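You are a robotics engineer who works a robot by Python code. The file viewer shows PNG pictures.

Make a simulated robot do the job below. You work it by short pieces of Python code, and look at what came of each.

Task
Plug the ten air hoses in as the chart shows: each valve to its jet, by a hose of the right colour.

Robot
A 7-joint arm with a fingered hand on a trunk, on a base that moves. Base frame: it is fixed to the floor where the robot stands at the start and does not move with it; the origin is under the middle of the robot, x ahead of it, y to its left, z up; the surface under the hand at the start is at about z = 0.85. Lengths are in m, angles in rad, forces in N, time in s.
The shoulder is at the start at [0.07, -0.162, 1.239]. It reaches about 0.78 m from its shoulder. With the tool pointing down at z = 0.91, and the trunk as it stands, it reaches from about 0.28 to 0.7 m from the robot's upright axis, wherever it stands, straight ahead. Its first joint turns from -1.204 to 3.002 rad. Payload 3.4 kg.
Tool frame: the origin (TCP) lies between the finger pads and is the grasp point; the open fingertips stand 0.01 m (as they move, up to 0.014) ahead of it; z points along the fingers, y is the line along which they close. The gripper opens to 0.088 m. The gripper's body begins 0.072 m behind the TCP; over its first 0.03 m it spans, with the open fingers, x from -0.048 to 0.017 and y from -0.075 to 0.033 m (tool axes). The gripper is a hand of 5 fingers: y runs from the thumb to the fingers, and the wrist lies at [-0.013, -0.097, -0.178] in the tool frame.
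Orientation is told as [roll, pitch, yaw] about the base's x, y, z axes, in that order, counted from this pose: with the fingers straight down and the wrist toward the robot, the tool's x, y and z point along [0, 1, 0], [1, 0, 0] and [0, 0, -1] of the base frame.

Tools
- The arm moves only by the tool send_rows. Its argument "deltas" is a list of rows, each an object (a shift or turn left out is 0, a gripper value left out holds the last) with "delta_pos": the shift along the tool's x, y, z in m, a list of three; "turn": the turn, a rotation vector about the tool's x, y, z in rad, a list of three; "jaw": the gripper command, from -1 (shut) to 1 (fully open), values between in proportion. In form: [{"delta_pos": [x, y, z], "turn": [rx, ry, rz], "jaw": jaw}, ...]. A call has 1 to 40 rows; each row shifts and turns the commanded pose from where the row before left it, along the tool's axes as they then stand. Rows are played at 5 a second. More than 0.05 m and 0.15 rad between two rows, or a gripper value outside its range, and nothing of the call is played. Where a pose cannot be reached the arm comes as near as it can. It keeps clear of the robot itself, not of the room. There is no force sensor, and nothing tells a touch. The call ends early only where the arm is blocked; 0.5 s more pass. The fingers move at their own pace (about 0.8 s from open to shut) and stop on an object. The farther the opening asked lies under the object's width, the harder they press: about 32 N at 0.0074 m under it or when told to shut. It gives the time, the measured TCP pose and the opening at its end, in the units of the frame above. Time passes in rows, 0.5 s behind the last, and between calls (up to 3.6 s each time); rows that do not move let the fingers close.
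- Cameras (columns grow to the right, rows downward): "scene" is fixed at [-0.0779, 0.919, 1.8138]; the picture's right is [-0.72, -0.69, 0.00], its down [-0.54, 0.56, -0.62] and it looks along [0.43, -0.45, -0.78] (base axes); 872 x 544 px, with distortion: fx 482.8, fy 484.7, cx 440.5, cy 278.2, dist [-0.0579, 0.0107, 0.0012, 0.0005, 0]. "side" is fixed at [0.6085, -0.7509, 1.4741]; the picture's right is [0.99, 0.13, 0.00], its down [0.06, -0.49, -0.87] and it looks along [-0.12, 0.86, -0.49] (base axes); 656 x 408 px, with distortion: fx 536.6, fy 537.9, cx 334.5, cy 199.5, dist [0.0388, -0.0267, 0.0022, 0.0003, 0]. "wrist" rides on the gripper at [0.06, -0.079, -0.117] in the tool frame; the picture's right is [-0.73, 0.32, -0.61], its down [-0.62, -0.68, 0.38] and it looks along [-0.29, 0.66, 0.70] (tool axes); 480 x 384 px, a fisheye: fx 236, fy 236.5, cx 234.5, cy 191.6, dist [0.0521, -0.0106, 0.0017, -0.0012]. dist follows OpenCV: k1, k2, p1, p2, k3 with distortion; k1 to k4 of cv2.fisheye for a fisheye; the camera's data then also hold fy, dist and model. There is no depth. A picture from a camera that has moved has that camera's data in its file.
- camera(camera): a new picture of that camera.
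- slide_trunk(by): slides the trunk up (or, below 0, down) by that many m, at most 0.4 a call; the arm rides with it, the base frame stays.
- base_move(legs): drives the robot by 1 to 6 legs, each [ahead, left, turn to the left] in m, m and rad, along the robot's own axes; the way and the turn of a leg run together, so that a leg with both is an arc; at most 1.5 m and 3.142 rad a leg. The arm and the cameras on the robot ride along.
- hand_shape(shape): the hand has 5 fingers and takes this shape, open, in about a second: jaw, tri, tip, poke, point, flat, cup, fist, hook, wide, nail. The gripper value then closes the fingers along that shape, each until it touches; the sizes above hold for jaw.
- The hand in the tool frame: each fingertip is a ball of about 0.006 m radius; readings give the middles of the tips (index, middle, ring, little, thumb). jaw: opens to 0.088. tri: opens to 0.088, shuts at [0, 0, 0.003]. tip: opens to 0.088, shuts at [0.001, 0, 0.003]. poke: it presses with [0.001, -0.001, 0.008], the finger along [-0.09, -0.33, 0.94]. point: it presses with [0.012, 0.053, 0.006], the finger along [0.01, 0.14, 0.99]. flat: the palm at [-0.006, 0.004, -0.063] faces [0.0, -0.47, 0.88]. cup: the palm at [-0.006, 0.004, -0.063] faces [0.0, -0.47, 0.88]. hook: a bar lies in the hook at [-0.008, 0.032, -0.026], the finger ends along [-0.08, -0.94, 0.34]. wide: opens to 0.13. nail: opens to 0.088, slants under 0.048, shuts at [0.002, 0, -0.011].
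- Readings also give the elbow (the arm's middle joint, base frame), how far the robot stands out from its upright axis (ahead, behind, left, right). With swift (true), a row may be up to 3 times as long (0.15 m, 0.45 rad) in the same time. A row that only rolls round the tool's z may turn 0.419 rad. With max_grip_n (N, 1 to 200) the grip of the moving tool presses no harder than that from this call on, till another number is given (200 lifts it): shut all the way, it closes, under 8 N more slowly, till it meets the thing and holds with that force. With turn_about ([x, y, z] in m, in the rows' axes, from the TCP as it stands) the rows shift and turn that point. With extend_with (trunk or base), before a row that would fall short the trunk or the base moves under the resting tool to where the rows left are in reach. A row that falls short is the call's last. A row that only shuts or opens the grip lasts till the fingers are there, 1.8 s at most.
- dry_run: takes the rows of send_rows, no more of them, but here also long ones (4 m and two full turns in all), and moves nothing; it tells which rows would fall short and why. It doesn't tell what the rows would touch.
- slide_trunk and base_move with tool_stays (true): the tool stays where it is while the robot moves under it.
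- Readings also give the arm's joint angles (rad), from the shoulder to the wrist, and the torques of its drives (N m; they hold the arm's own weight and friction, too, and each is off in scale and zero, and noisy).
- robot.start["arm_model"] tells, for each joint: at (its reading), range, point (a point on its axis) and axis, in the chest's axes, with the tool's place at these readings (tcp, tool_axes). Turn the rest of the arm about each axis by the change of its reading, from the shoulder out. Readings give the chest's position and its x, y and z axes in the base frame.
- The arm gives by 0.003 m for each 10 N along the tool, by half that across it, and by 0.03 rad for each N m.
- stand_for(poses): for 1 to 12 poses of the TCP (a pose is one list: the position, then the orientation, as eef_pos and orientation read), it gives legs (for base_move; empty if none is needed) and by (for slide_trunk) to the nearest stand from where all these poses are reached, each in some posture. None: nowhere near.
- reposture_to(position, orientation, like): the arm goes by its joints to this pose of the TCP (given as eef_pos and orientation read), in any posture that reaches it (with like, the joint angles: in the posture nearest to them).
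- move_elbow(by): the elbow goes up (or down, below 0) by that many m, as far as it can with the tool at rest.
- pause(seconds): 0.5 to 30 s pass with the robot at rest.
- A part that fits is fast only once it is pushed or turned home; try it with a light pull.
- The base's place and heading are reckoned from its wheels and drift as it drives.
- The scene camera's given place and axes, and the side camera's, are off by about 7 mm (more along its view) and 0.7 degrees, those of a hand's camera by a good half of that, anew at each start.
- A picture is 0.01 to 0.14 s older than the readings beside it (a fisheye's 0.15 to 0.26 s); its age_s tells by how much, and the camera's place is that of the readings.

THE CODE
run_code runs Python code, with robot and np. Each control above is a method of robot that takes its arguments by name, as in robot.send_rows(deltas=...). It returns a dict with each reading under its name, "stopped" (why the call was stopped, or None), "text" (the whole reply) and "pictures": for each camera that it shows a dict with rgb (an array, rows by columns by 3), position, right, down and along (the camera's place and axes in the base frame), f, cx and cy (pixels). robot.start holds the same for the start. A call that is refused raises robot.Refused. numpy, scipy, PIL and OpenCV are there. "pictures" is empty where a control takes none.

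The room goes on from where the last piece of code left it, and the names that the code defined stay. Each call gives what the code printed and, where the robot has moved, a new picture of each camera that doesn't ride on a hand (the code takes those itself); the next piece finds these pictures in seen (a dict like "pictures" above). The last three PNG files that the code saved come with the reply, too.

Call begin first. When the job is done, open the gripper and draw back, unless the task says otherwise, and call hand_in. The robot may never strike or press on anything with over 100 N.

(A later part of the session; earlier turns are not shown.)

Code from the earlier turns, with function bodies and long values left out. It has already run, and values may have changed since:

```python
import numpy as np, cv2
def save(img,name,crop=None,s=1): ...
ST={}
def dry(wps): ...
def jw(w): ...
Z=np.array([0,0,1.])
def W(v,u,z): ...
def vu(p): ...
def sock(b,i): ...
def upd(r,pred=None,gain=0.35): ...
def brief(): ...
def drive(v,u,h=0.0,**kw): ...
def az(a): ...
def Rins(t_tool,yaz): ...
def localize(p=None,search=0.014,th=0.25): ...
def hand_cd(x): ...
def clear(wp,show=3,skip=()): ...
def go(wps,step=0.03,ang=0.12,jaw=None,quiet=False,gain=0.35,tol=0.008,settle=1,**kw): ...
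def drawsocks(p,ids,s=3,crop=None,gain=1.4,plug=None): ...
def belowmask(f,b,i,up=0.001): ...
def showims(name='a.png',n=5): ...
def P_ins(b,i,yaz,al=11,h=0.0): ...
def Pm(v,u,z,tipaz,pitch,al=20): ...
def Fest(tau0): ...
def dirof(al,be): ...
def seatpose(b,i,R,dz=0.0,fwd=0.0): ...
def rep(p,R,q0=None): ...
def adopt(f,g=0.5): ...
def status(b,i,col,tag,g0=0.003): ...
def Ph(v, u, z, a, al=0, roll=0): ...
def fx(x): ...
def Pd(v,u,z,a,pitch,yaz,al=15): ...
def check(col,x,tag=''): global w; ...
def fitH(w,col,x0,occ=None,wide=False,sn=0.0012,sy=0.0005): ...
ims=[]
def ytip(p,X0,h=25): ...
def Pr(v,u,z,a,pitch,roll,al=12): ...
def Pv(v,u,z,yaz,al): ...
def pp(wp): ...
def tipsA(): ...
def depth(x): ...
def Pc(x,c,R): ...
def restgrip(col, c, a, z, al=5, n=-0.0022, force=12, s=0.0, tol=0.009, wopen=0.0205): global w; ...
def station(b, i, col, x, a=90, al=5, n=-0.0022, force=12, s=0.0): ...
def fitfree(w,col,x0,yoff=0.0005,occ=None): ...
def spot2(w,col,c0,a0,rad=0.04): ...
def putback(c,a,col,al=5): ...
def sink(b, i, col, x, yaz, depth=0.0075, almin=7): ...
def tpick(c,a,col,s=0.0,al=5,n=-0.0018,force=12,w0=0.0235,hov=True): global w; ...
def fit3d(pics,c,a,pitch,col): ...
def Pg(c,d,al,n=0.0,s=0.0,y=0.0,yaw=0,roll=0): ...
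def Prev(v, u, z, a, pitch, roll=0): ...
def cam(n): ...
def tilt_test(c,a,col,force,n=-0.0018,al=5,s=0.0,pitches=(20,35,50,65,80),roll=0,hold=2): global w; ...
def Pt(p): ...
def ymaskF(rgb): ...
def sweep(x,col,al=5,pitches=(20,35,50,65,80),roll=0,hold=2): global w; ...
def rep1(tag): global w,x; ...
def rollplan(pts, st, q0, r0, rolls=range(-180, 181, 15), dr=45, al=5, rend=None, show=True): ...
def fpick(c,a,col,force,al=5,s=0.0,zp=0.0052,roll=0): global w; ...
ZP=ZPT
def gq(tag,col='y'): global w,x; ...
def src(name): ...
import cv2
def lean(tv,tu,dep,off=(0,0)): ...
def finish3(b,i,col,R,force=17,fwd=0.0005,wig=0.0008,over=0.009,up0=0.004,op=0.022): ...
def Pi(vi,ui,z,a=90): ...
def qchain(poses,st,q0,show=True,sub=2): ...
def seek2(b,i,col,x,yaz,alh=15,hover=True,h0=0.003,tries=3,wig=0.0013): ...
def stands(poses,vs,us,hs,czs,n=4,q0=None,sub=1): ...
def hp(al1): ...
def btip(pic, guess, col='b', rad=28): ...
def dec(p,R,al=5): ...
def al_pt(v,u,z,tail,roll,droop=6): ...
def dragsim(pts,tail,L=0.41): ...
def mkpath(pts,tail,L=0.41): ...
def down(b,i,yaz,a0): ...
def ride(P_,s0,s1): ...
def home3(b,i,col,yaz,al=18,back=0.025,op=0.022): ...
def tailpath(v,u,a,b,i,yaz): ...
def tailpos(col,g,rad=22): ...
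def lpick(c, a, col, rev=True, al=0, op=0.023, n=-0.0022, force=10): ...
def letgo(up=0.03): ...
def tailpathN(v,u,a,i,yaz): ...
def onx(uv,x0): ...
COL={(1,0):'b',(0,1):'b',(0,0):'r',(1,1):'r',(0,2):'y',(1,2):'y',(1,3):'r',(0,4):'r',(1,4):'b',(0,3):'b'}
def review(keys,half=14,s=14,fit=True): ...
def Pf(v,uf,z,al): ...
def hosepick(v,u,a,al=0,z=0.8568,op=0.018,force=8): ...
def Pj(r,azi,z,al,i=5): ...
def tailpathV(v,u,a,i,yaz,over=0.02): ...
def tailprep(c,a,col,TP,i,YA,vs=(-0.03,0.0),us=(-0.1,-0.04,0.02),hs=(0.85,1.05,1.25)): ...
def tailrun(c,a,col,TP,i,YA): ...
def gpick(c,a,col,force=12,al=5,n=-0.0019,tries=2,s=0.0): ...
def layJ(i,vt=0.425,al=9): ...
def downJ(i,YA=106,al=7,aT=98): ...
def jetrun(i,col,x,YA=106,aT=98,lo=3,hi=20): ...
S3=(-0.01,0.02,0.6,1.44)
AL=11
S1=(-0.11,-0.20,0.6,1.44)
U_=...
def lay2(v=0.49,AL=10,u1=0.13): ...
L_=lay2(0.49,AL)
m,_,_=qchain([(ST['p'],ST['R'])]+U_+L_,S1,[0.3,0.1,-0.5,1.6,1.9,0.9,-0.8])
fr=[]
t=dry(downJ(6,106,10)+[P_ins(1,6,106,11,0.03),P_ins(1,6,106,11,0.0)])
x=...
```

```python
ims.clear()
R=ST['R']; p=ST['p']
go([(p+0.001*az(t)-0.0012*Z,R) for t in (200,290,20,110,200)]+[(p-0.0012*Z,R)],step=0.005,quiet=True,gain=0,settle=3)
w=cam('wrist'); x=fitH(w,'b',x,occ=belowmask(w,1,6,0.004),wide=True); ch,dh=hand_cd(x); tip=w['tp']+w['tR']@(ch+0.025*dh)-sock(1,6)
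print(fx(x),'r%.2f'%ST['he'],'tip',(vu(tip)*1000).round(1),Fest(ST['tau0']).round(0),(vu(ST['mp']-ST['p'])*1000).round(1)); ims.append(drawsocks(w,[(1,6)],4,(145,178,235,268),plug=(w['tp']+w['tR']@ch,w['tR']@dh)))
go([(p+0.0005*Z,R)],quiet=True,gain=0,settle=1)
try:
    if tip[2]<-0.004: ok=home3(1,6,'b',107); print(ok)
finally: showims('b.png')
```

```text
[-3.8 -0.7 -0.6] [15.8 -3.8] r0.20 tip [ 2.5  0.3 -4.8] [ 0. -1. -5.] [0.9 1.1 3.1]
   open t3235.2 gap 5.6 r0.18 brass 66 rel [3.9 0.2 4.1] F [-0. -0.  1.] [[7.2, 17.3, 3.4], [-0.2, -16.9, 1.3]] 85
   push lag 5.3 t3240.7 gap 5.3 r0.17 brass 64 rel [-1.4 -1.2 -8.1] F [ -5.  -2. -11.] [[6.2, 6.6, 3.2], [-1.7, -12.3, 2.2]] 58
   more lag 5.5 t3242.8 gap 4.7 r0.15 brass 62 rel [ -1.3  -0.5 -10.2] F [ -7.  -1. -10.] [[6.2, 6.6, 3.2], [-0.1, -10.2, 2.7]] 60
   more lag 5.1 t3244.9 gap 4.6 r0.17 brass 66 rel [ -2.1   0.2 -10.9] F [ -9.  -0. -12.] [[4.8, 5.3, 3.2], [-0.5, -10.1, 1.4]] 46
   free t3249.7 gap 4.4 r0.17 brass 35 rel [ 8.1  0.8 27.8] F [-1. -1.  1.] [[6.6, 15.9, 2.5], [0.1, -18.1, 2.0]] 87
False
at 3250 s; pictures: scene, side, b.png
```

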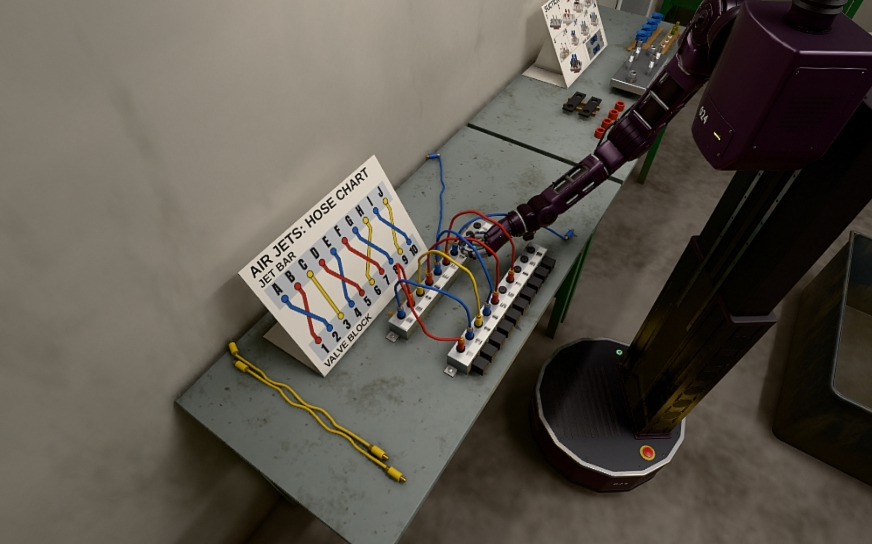

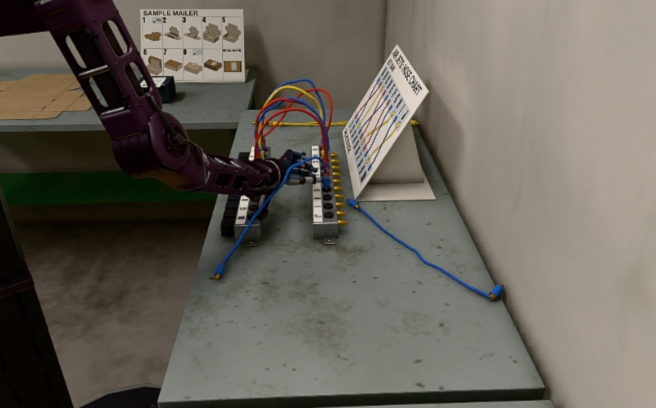

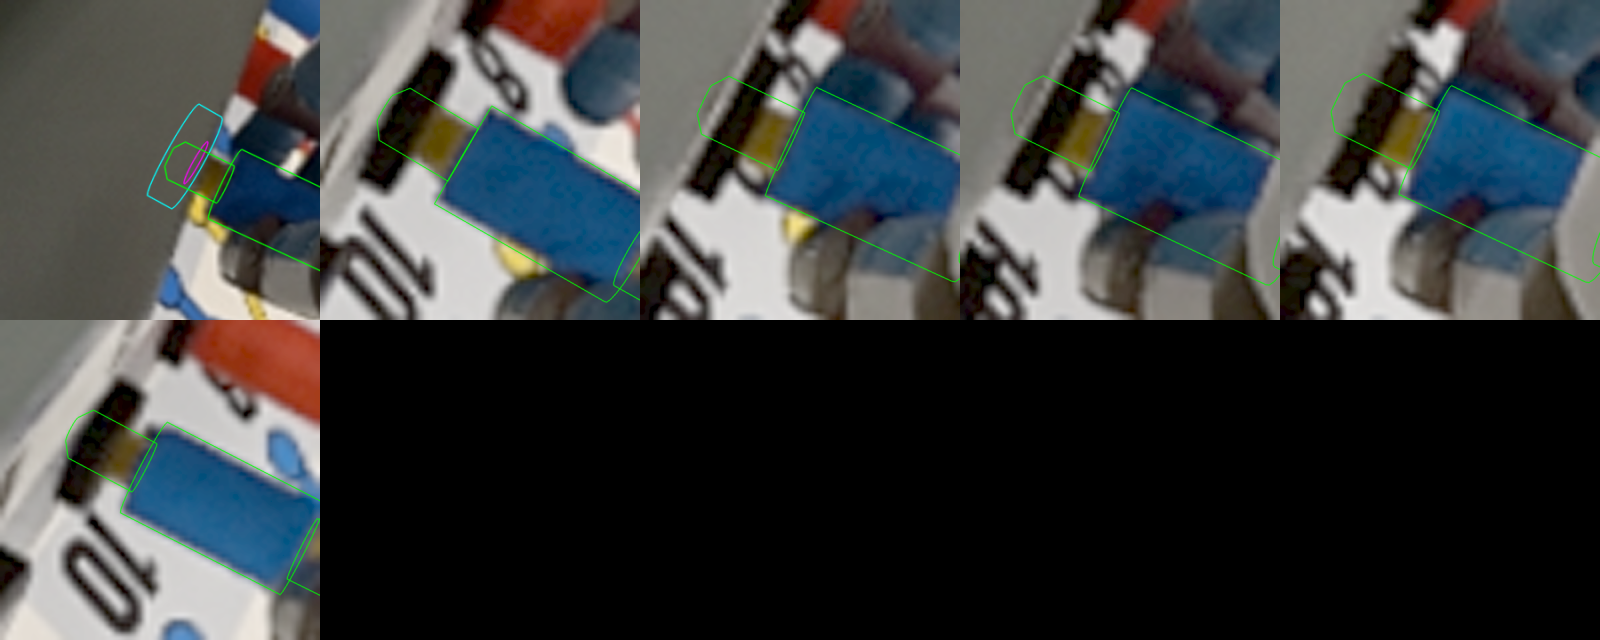

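```python
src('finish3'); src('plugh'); print(brief())
w=cam('wrist'); save(w['rgb'],'a.png',None,2)
sd=cam('side'); save(cv2.resize(sd['rgb'][110:310,190:390],None,fx=4,fy=4,interpolation=cv2.INTER_CUBIC),'b.png')
```

```text
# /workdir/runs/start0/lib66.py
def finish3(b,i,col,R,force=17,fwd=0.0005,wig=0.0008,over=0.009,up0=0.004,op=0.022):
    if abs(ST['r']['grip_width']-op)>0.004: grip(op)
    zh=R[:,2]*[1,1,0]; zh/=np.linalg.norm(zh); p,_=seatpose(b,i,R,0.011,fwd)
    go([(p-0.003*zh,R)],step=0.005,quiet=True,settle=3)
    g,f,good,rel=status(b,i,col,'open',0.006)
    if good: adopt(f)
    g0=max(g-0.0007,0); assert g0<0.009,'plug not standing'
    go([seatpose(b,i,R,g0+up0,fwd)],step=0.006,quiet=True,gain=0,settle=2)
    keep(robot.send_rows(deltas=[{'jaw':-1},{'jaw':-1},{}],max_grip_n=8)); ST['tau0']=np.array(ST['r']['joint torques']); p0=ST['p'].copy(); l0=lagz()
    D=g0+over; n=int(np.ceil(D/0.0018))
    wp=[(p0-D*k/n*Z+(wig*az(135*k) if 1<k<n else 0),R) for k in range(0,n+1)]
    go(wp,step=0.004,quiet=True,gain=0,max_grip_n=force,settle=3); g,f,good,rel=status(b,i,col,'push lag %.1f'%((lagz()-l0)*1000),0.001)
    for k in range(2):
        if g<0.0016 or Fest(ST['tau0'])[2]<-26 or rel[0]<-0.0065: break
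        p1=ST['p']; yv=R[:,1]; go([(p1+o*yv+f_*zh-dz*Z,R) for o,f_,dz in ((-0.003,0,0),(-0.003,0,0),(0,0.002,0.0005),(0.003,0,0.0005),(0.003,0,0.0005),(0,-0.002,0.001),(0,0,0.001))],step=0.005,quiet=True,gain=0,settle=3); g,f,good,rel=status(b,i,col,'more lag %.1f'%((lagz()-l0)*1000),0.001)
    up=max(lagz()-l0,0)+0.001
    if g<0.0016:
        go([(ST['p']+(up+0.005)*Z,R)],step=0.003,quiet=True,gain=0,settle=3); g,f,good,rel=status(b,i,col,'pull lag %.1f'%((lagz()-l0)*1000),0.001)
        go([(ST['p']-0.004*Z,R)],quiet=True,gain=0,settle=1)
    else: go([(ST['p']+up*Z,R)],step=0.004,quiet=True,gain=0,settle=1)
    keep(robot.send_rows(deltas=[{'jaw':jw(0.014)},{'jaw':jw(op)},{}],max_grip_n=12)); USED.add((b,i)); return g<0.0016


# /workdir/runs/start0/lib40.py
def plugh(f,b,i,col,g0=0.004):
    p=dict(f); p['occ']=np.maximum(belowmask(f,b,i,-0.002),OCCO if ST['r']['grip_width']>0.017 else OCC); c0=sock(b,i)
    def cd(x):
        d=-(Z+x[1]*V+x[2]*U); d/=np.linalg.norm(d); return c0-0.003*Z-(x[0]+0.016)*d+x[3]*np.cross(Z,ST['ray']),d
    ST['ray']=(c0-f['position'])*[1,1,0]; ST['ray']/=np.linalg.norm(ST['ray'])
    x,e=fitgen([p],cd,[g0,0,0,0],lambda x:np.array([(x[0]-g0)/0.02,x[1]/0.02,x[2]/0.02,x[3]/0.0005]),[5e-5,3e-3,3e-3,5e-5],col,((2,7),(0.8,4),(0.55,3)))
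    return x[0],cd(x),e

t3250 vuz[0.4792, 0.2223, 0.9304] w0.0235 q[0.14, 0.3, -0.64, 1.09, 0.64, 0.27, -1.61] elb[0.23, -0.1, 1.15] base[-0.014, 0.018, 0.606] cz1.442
at 3250 s; pictures: a.png, b.png
```

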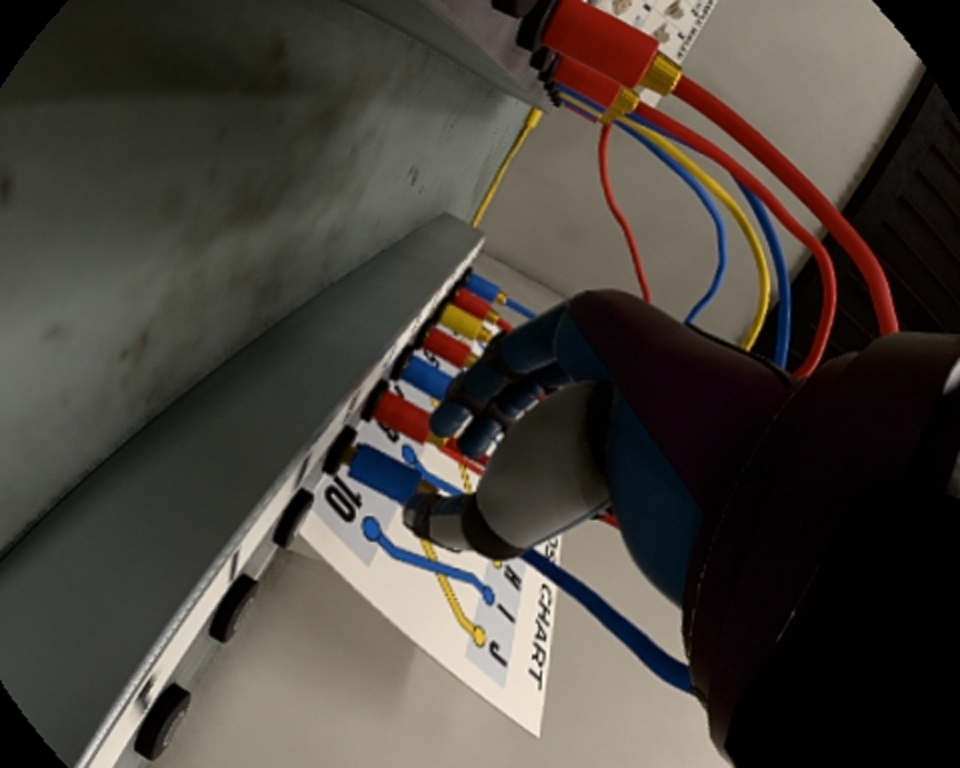

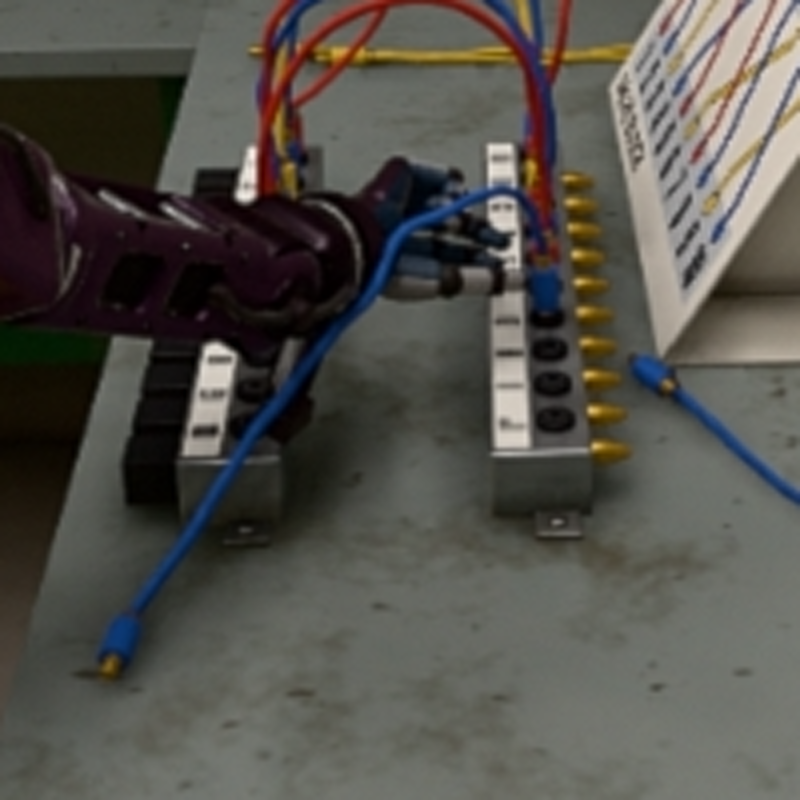

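```python
ims.clear(); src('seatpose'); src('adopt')
g,f,good,rel=status(1,6,'b','look',0.004); print(f['dx'],f['fit']); adopt(f)
R=Rins(dirof(np.radians(22),0),107); zh=R[:,2]*[1,1,0]; zh/=np.linalg.norm(zh); p,_=seatpose(1,6,R,0.016,0.0)
clear([(ST['p'],ST['R']),(p,R),seatpose(1,6,R,-0.003,0.001)],3)
go([(p-0.004*zh,R)],step=0.006,quiet=True,settle=3)
g,f,good,rel=status(1,6,'b','open',0.004); print(f['dx'],f['fit'])
showims('b.png')
```

```text
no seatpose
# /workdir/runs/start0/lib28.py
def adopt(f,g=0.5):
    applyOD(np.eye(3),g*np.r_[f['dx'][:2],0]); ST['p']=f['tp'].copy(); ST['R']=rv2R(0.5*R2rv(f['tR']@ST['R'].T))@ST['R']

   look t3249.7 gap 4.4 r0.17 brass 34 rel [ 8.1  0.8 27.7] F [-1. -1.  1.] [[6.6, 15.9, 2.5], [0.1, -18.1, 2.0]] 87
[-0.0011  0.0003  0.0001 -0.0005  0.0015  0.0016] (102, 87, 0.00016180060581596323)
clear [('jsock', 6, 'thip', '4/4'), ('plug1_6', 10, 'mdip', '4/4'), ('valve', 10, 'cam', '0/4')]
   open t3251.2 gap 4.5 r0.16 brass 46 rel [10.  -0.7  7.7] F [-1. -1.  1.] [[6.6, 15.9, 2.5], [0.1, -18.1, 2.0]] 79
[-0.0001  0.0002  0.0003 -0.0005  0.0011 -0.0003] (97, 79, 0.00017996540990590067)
at 3251 s; pictures: scene, side, b.png
```

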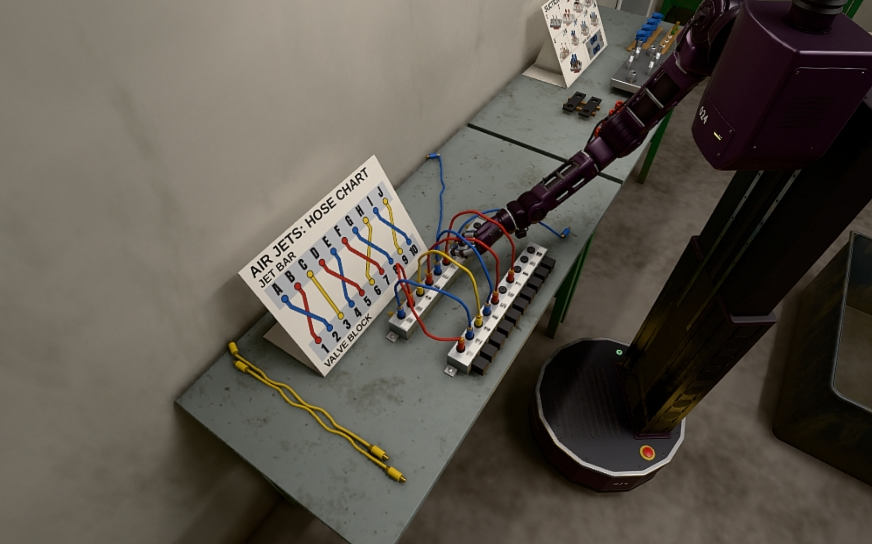

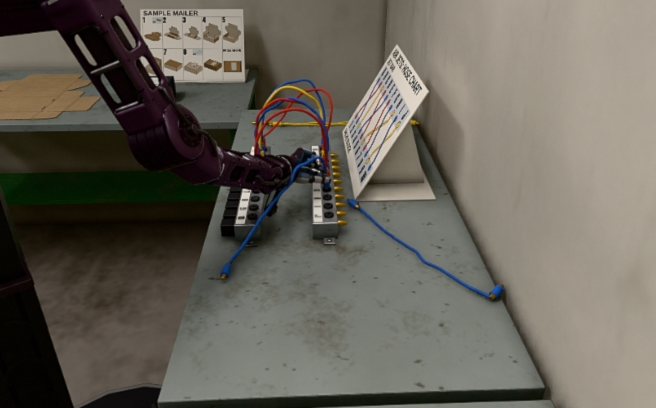

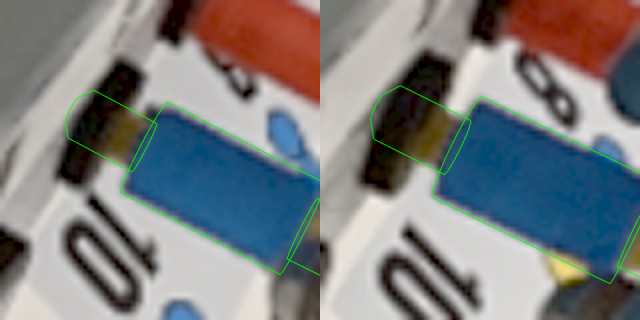

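```python
ims.clear()
R=Rins(dirof(np.radians(21),0),107)
try:
    ok=finish3(1,6,'b',R,force=18,fwd=0.0,op=0.022,up0=0.003); print(ok)
finally: showims('b.png')
```

```text
open t3252.3 gap 4.6 r0.17 brass 48 rel [4.7 0.1 5.8] F [-0. -0.  1.] [[6.6, 15.9, 2.5], [0.1, -18.1, 2.0]] 79
   push lag 5.2 t3257.1 gap 0.4 r0.15 brass 0 rel [ 0.1 -1.4 -2.4] F [-1. -2. -9.] [[7.1, 7.8, 2.8], [-2.0, -13.6, 2.5]] 77
   pull lag -3.2 t3258.8 gap -0.1 r0.14 brass 0 rel [ 3.6 -0.8 -0.9] F [0. 3. 5.] [[8.5, 9.3, 3.9], [2.2, -13.7, 2.3]] 71
True
at 3261 s; pictures: scene, side, b.png
```

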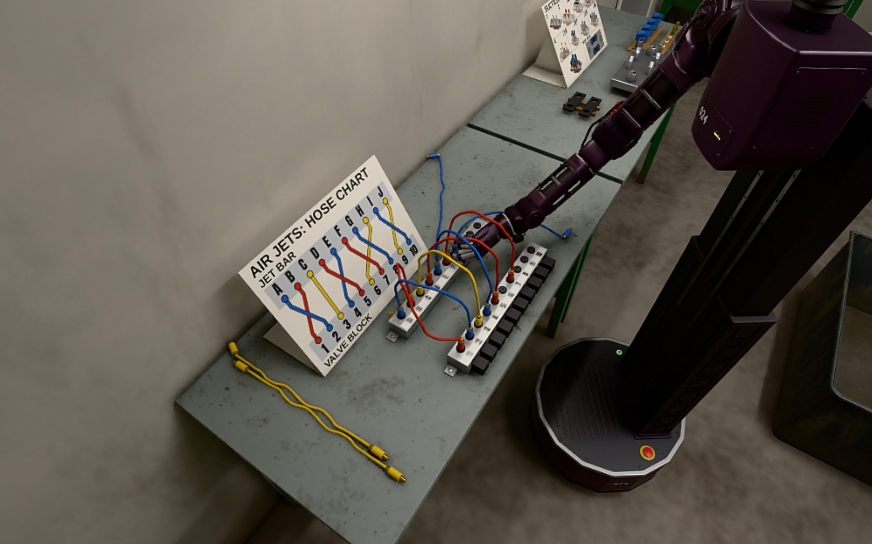

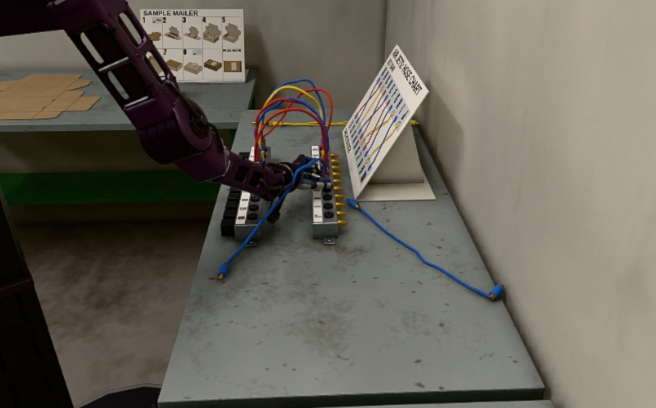

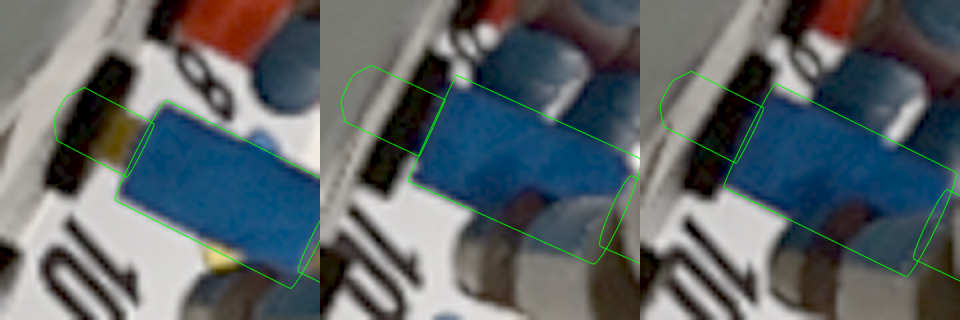

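```python
COL[(1,6)]='b'
R=ST['R']; zh=R[:,2]*[1,1,0]; zh/=np.linalg.norm(zh)
wp=[(ST['p']-0.008*zh+0.007*Z,R),Pv(0.487,0.218,0.932,112,21),Pv(0.488,0.205,0.937,128,21)]
clear([(ST['p'],ST['R'])]+wp,4); t=dry(wp); print(t.split('fingertips')[0])
go(wp[:1],step=0.006,quiet=True,settle=0); go(wp[1:],step=0.008,ang=0.04,quiet=True,settle=3)
w=cam('wrist'); save(w['rgb'],'a.png',None,1.5)
```

```text
clear [('jsock', 10, 'thip', '0/6'), ('plug1_6', 12, 'mdip', '0/6'), ('plug1_5', 13, 'idip', '0/6'), ('valve', 13, 'cam', '1/6')]
every row is in reach
at 3265 s; pictures: scene, side, a.png
```

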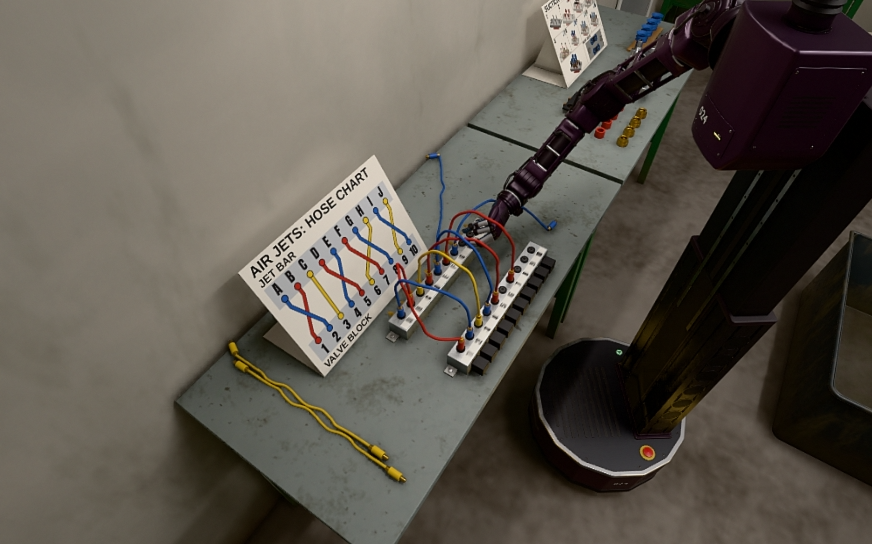

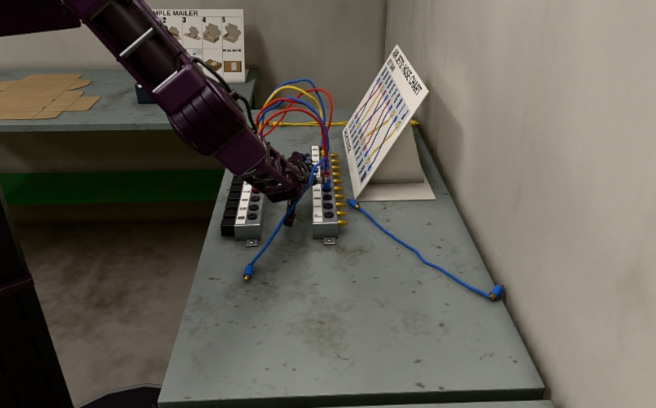

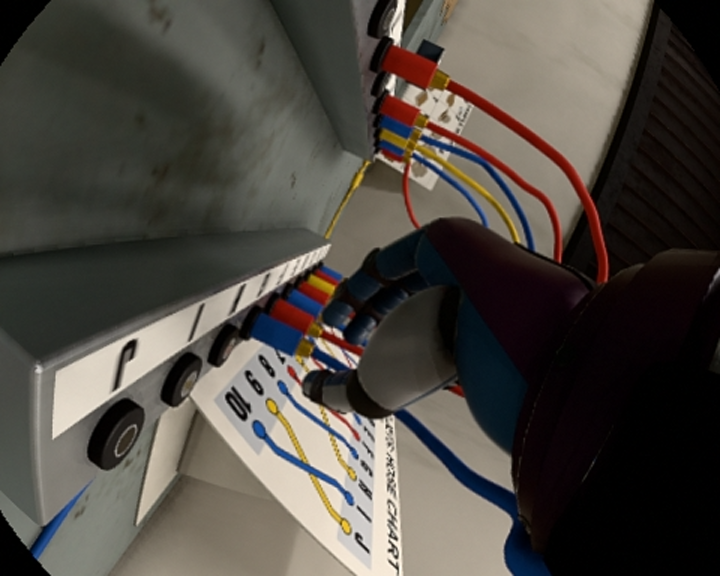

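```python
wp=[Pv(0.492,0.20,0.942,140,21)]; wb=[Pv(0.484,0.207,0.94,120,21),Pv(0.475,0.21,0.945,100,23)]
clear([(ST['p'],ST['R'])]+wp+wb,4); t=dry(wp+wb); print(t.split('fingertips')[0]); assert t.startswith('every')
go(wp,step=0.008,ang=0.04,quiet=True,settle=3); s1=cam('side')['rgb']
go(wb,step=0.008,ang=0.06,quiet=True,settle=3); s2=cam('side')['rgb']
w=cam('wrist'); save(w['rgb'],'a.png',None,1.5)
save(cv2.resize(np.hstack([s1[110:310,190:390],s2[110:310,190:390]]),None,fx=3.5,fy=3.5,interpolation=cv2.INTER_CUBIC),'b.png')
```

```text
clear [('vsock', 35, 'cam', '11/11'), ('valve', 36, 'cam', '10/11'), ('plug1_6', 38, 'idip', '0/11'), ('jsock', 38, 'thip', '0/11')]
every row is in reach
at 3270 s; pictures: scene, side, a.png, b.png
```

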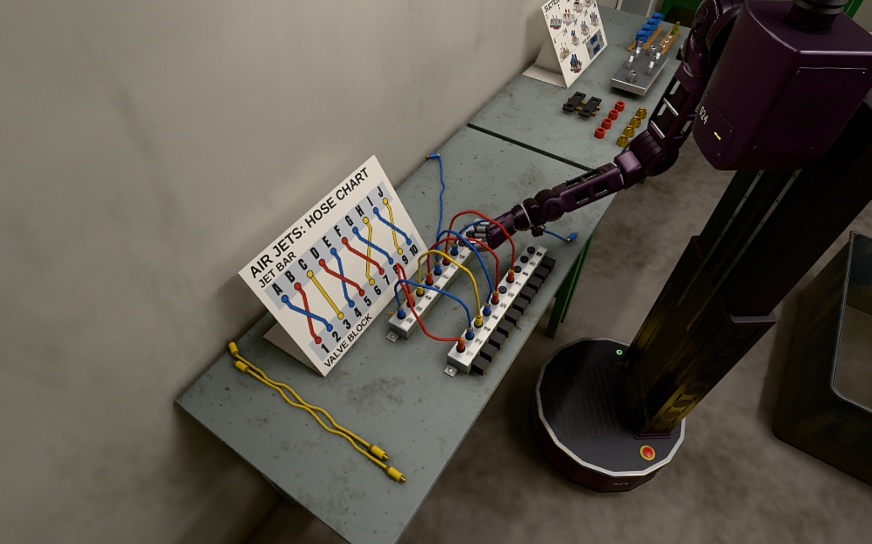

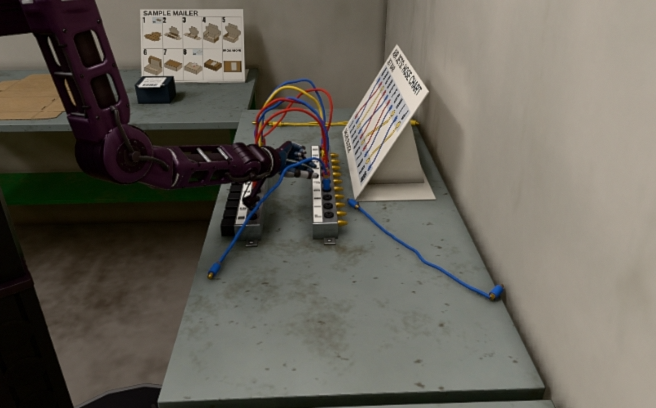

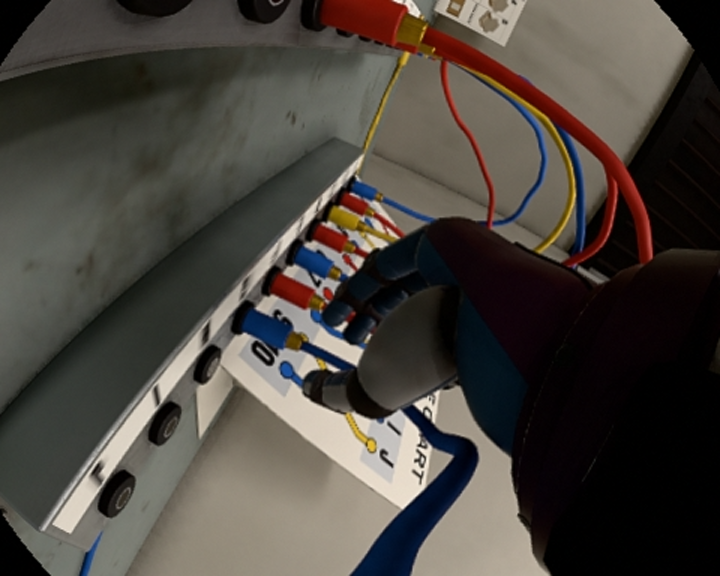

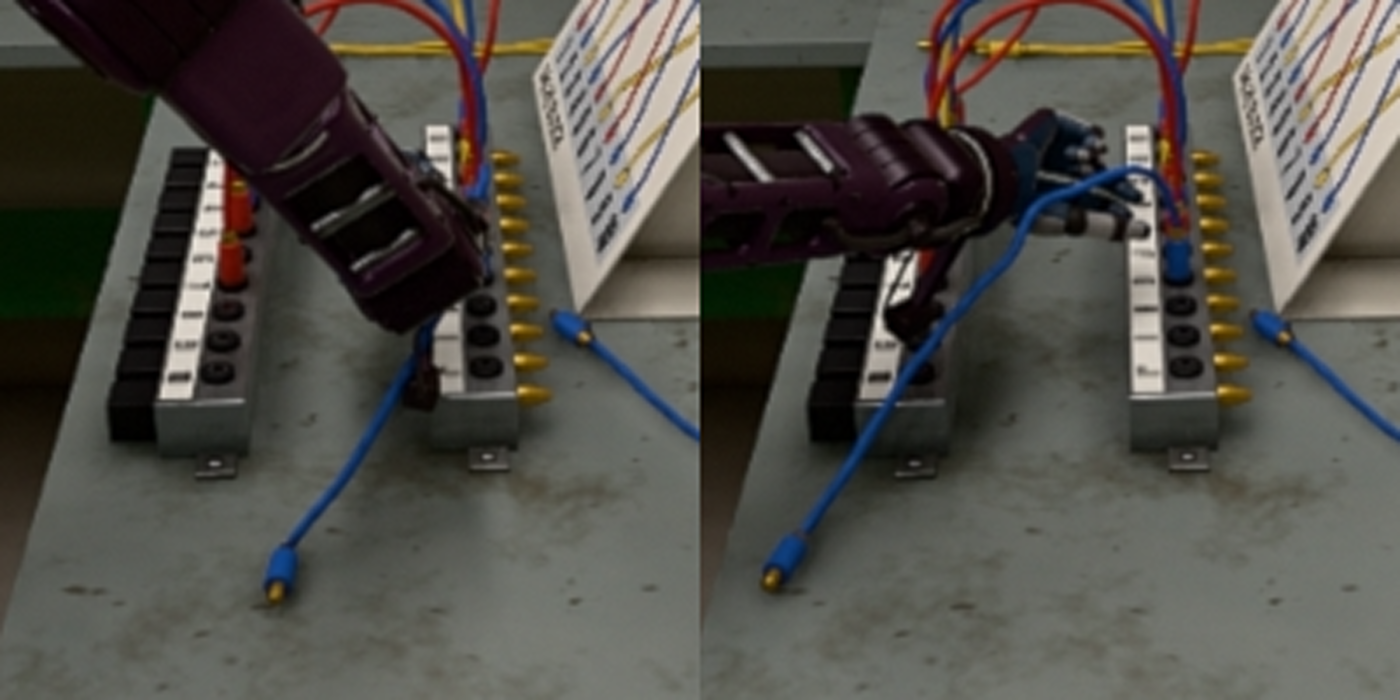

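```python
wp=[Pv(0.468,0.208,0.975,98,27),Pv(0.46,0.195,1.01,98,30),Pv(0.45,0.17,1.05,100,30),Pv(0.43,0.10,1.10,104,30)]
clear([(ST['p'],ST['R'])]+wp,4); t=dry(wp); print(t.split('fingertips')[0]); assert t.startswith('every')
go(wp[:2],step=0.008,ang=0.05,quiet=True,settle=2); s1=cam('side')['rgb']
go(wp[2:],step=0.012,ang=0.06,quiet=True,settle=3); s2=cam('side')['rgb']
w=cam('wrist'); save(w['rgb'],'a.png',None,1.5)
save(cv2.resize(np.hstack([s1[110:310,190:390],s2[110:310,190:390]]),None,fx=3.5,fy=3.5,interpolation=cv2.INTER_CUBIC),'b.png')
```

```text
clear [('vsock', 35, 'cam', '0/16'), ('valve', 38, 'cam', '0/16'), ('plug1_6', 39, 'idip', '0/16'), ('plug0_6', 43, 'imcp', '0/16')]
every row is in reach
at 3277 s; pictures: scene, side, a.png, b.png
```

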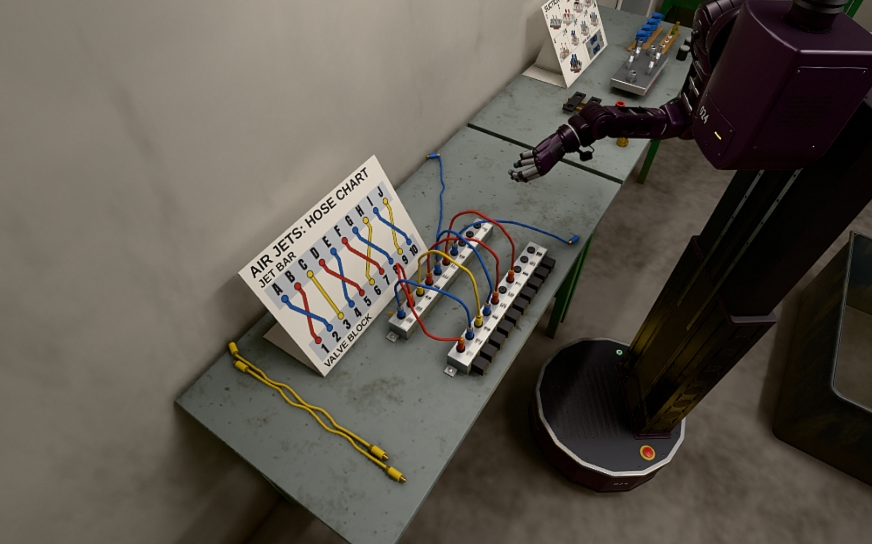

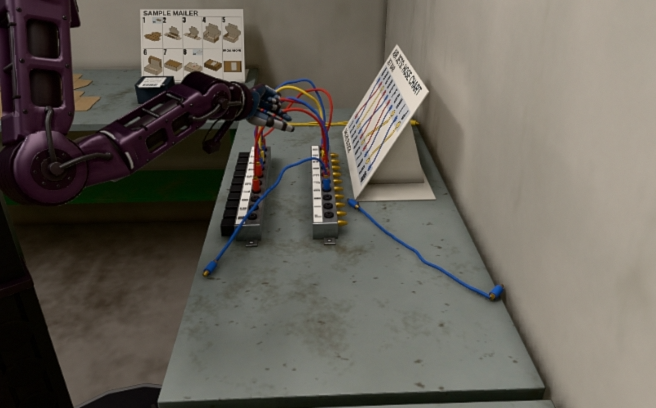

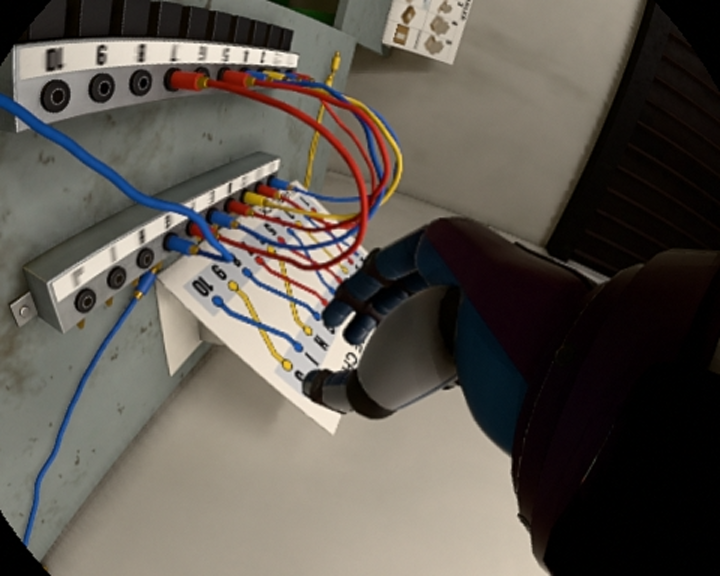

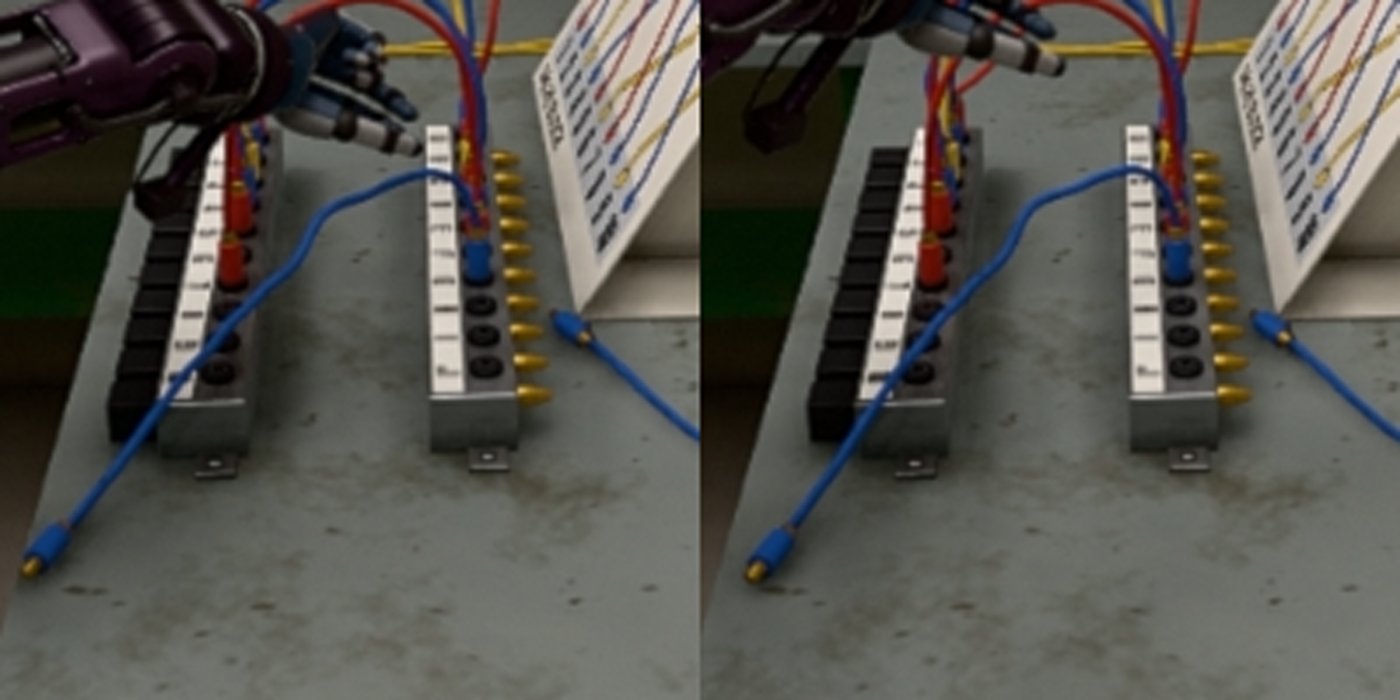

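```python
sc=cam('scene'); sd=cam('side'); tl=tailpos('b',W(0.262,-0.035,ZP),18)
r_=fit3d([sc,sd],W(0.272,-0.012,ZP),250,0,'b'); print(r_)
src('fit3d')
```

```text
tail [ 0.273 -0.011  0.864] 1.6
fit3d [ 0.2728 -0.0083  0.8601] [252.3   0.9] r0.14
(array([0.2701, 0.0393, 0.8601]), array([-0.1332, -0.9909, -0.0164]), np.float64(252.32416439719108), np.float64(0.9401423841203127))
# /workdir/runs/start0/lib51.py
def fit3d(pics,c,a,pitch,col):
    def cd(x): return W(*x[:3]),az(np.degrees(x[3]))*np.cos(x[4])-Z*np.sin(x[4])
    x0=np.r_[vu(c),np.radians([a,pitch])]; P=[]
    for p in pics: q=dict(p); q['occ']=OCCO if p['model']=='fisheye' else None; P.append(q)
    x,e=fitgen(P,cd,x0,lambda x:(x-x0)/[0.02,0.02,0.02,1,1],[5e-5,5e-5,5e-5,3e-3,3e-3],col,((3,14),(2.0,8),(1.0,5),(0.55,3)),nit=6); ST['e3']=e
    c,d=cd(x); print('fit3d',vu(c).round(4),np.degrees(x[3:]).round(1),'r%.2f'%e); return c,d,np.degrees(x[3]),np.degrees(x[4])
at 3277 s; pictures: none, as the robot has not moved
```

```python
c,_,a,_=r_; c=W(*vu(c)[:2],ZP); v,u,_=vu(c); YA=102
s=vu(sock(0,7))
TP=[Pm(v+0.012,u+0.02,0.905,245,42,5),Pd(0.305,u+0.065,0.97,234,68,140,7),Pd(0.325,0.115,0.995,214,68,121,7),Pd(0.338,s[1]-0.02,0.995,198,70,YA+6,7),Pd(0.338,s[1]+0.008,0.985,184,72,YA,7)]
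for P in TP: dec(*P)
c,a,ok=tailprep(c,a,'b',TP,7,YA,vs=(-0.12,-0.08,-0.04),us=(-0.1,-0.04,0.02),hs=(0.7,0.85,1.05,1.25)); print(ok)
```

```text
[0.285 0.012 0.905] a 245 pitch 42 roll -0 y [-0.91  0.42 -0.  ] z [ 0.25  0.55 -0.8 ]
[0.305 0.057 0.97 ] a 234 pitch 66 roll -3 y [-0.77  0.64 -0.02] z [ 0.56  0.67 -0.48]
[0.325 0.115 0.995] a 214 pitch 66 roll -3 y [-0.52  0.85 -0.02] z [ 0.75  0.45 -0.48]
[0.338 0.172 0.995] a 198 pitch 68 roll 0 y [-0.31  0.95  0.  ] z [ 0.85  0.28 -0.45]
[0.338 0.2   0.985] a 185 pitch 70 roll 7 y [-0.19  0.98  0.04] z [ 0.89  0.19 -0.42]
clear [('plug0_6', 10, 'idip', '32/32'), ('vsock', 10, 'thip', '32/32'), ('valve', 15, 'idip', '32/32')]
[-0.04 -0.1   0.85  1.44] [0.66, 0.89, 0.72, 0.61, 0.75, 0.66, 0.59, 0.61] [ 0.7  0.8 -1.7  1.3 -1.2  0.8  1.2] [ 0.1  0.2 -0.8  1.1 -1.6 -0.7  0.8]
[-0.04 -0.04  0.7   1.44] [0.62, 0.91, 0.73, 0.59, 0.69, 0.63, 0.63, 0.65] [ 0.7  0.8 -1.8  1.3 -1.2  0.8  1.2] [ 0.   0.3 -0.9  1.2 -1.7 -0.6  0.8]
t3282 vuz[0.3309, -0.0067, 1.0665] w0.0219 q[-0.74, 0.29, -0.09, 2.51, -0.39, -1.02, 0.38] elb[0.04, -0.25, 1.21] base[-0.015, 0.018, 0.606] cz1.442  err [37.8 41.5 12.9] 0.553
out of reach, approached as far as the arm can: row 13 (row 13: joint 4 at its end (1 is at the shoulder); short by 0.01 m and 0.087 rad)
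Traceback (most recent call last):
  File "code441", line 5, in <module>
    c,a,ok=tailprep(c,a,'b',TP,7,YA,vs=(-0.12,-0.08,-0.04),us=(-0.1,-0.04,0.02),hs=(0.7,0.85,1.05,1.25)); print(ok)
           ~~~~~~~~^^^^^^^^^^^^^^^^^^^^^^^^^^^^^^^^^^^^^^^^^^^^^^^^^^^^^^^^^^^^^^^^^^^^^^^^^^^^^^^^^^^^^
Stop
at 3281 s; pictures: scene, side
```

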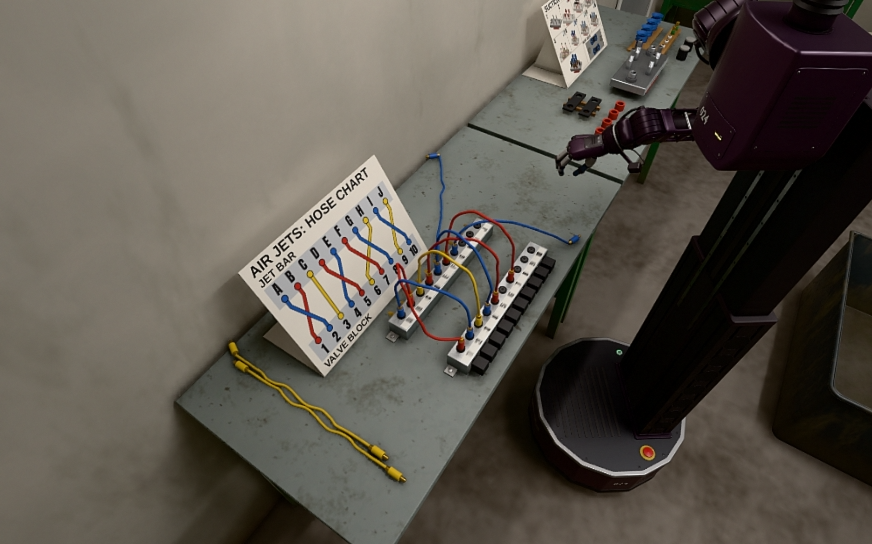

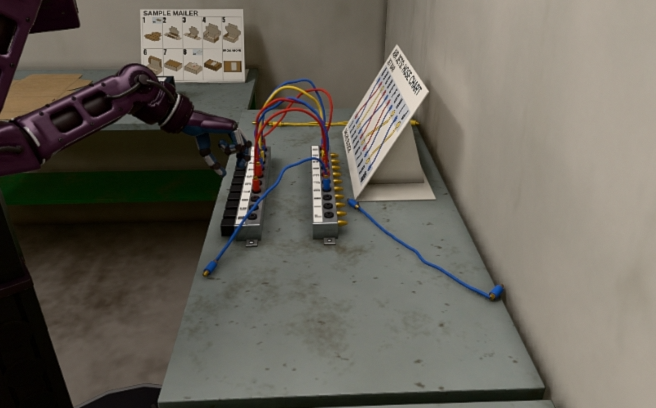

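```python
upd(robot.pause(seconds=0.5))
drive(-0.04,-0.10,0.85)
v,u,_=vu(c)
rep(*Ph(v+0.02,u,1.04,a-10,5),q0=[0.7,0.8,-1.7,1.3,-1.2,0.8,1.2])
go([Ph(v+0.007,u+0.025,0.935,a,5)],quiet=True,settle=3,jaw=jw(0.027))
w=localize(cam('wrist'),0.025); c,d,a,e=spot2(w,'b',c,a,0.04)
t=dry([Ph(*vu(c),a,5)]+TP+[P_ins(0,7,YA,15,0.01)]); print(t.split('fingertips')[0]); save(w['rgb'],'a.png',None,1.5)
```

```text
drive t3284 vuz[0.3017, -0.0397, 1.0666] w0.0219 q[-0.74, 0.29, -0.09, 2.51, -0.39, -1.02, 0.38] elb[0.07, -0.34, 1.21] base[-0.042, -0.096, 0.838] cz1.442 
like [ 1.    1.19 -1.72  1.95 -1.3   0.83  1.79] 0.56
repost t3288 vuz[0.2919, -0.0079, 1.0435] w0.0220 q[0.96, 1.19, -1.67, 1.96, -1.33, 0.84, 1.83] elb[0.4, -0.25, 1.36] base[-0.042, -0.096, 0.838] cz1.443 
localize n 2 good 2 shift [-1.2  0.8  0. ] yaw 0.0012 tilt [0. 0.] res 0.0
localize n 2 good 2 shift [ 0.4 -1.2  0.1] yaw 0.0023 tilt [0.0002 0.    ] res 0.05
spot [ 0.2725 -0.0114  0.8578] 250.8 r0.08 1835
every row is in reach
at 3289 s; pictures: scene, side, a.png
```

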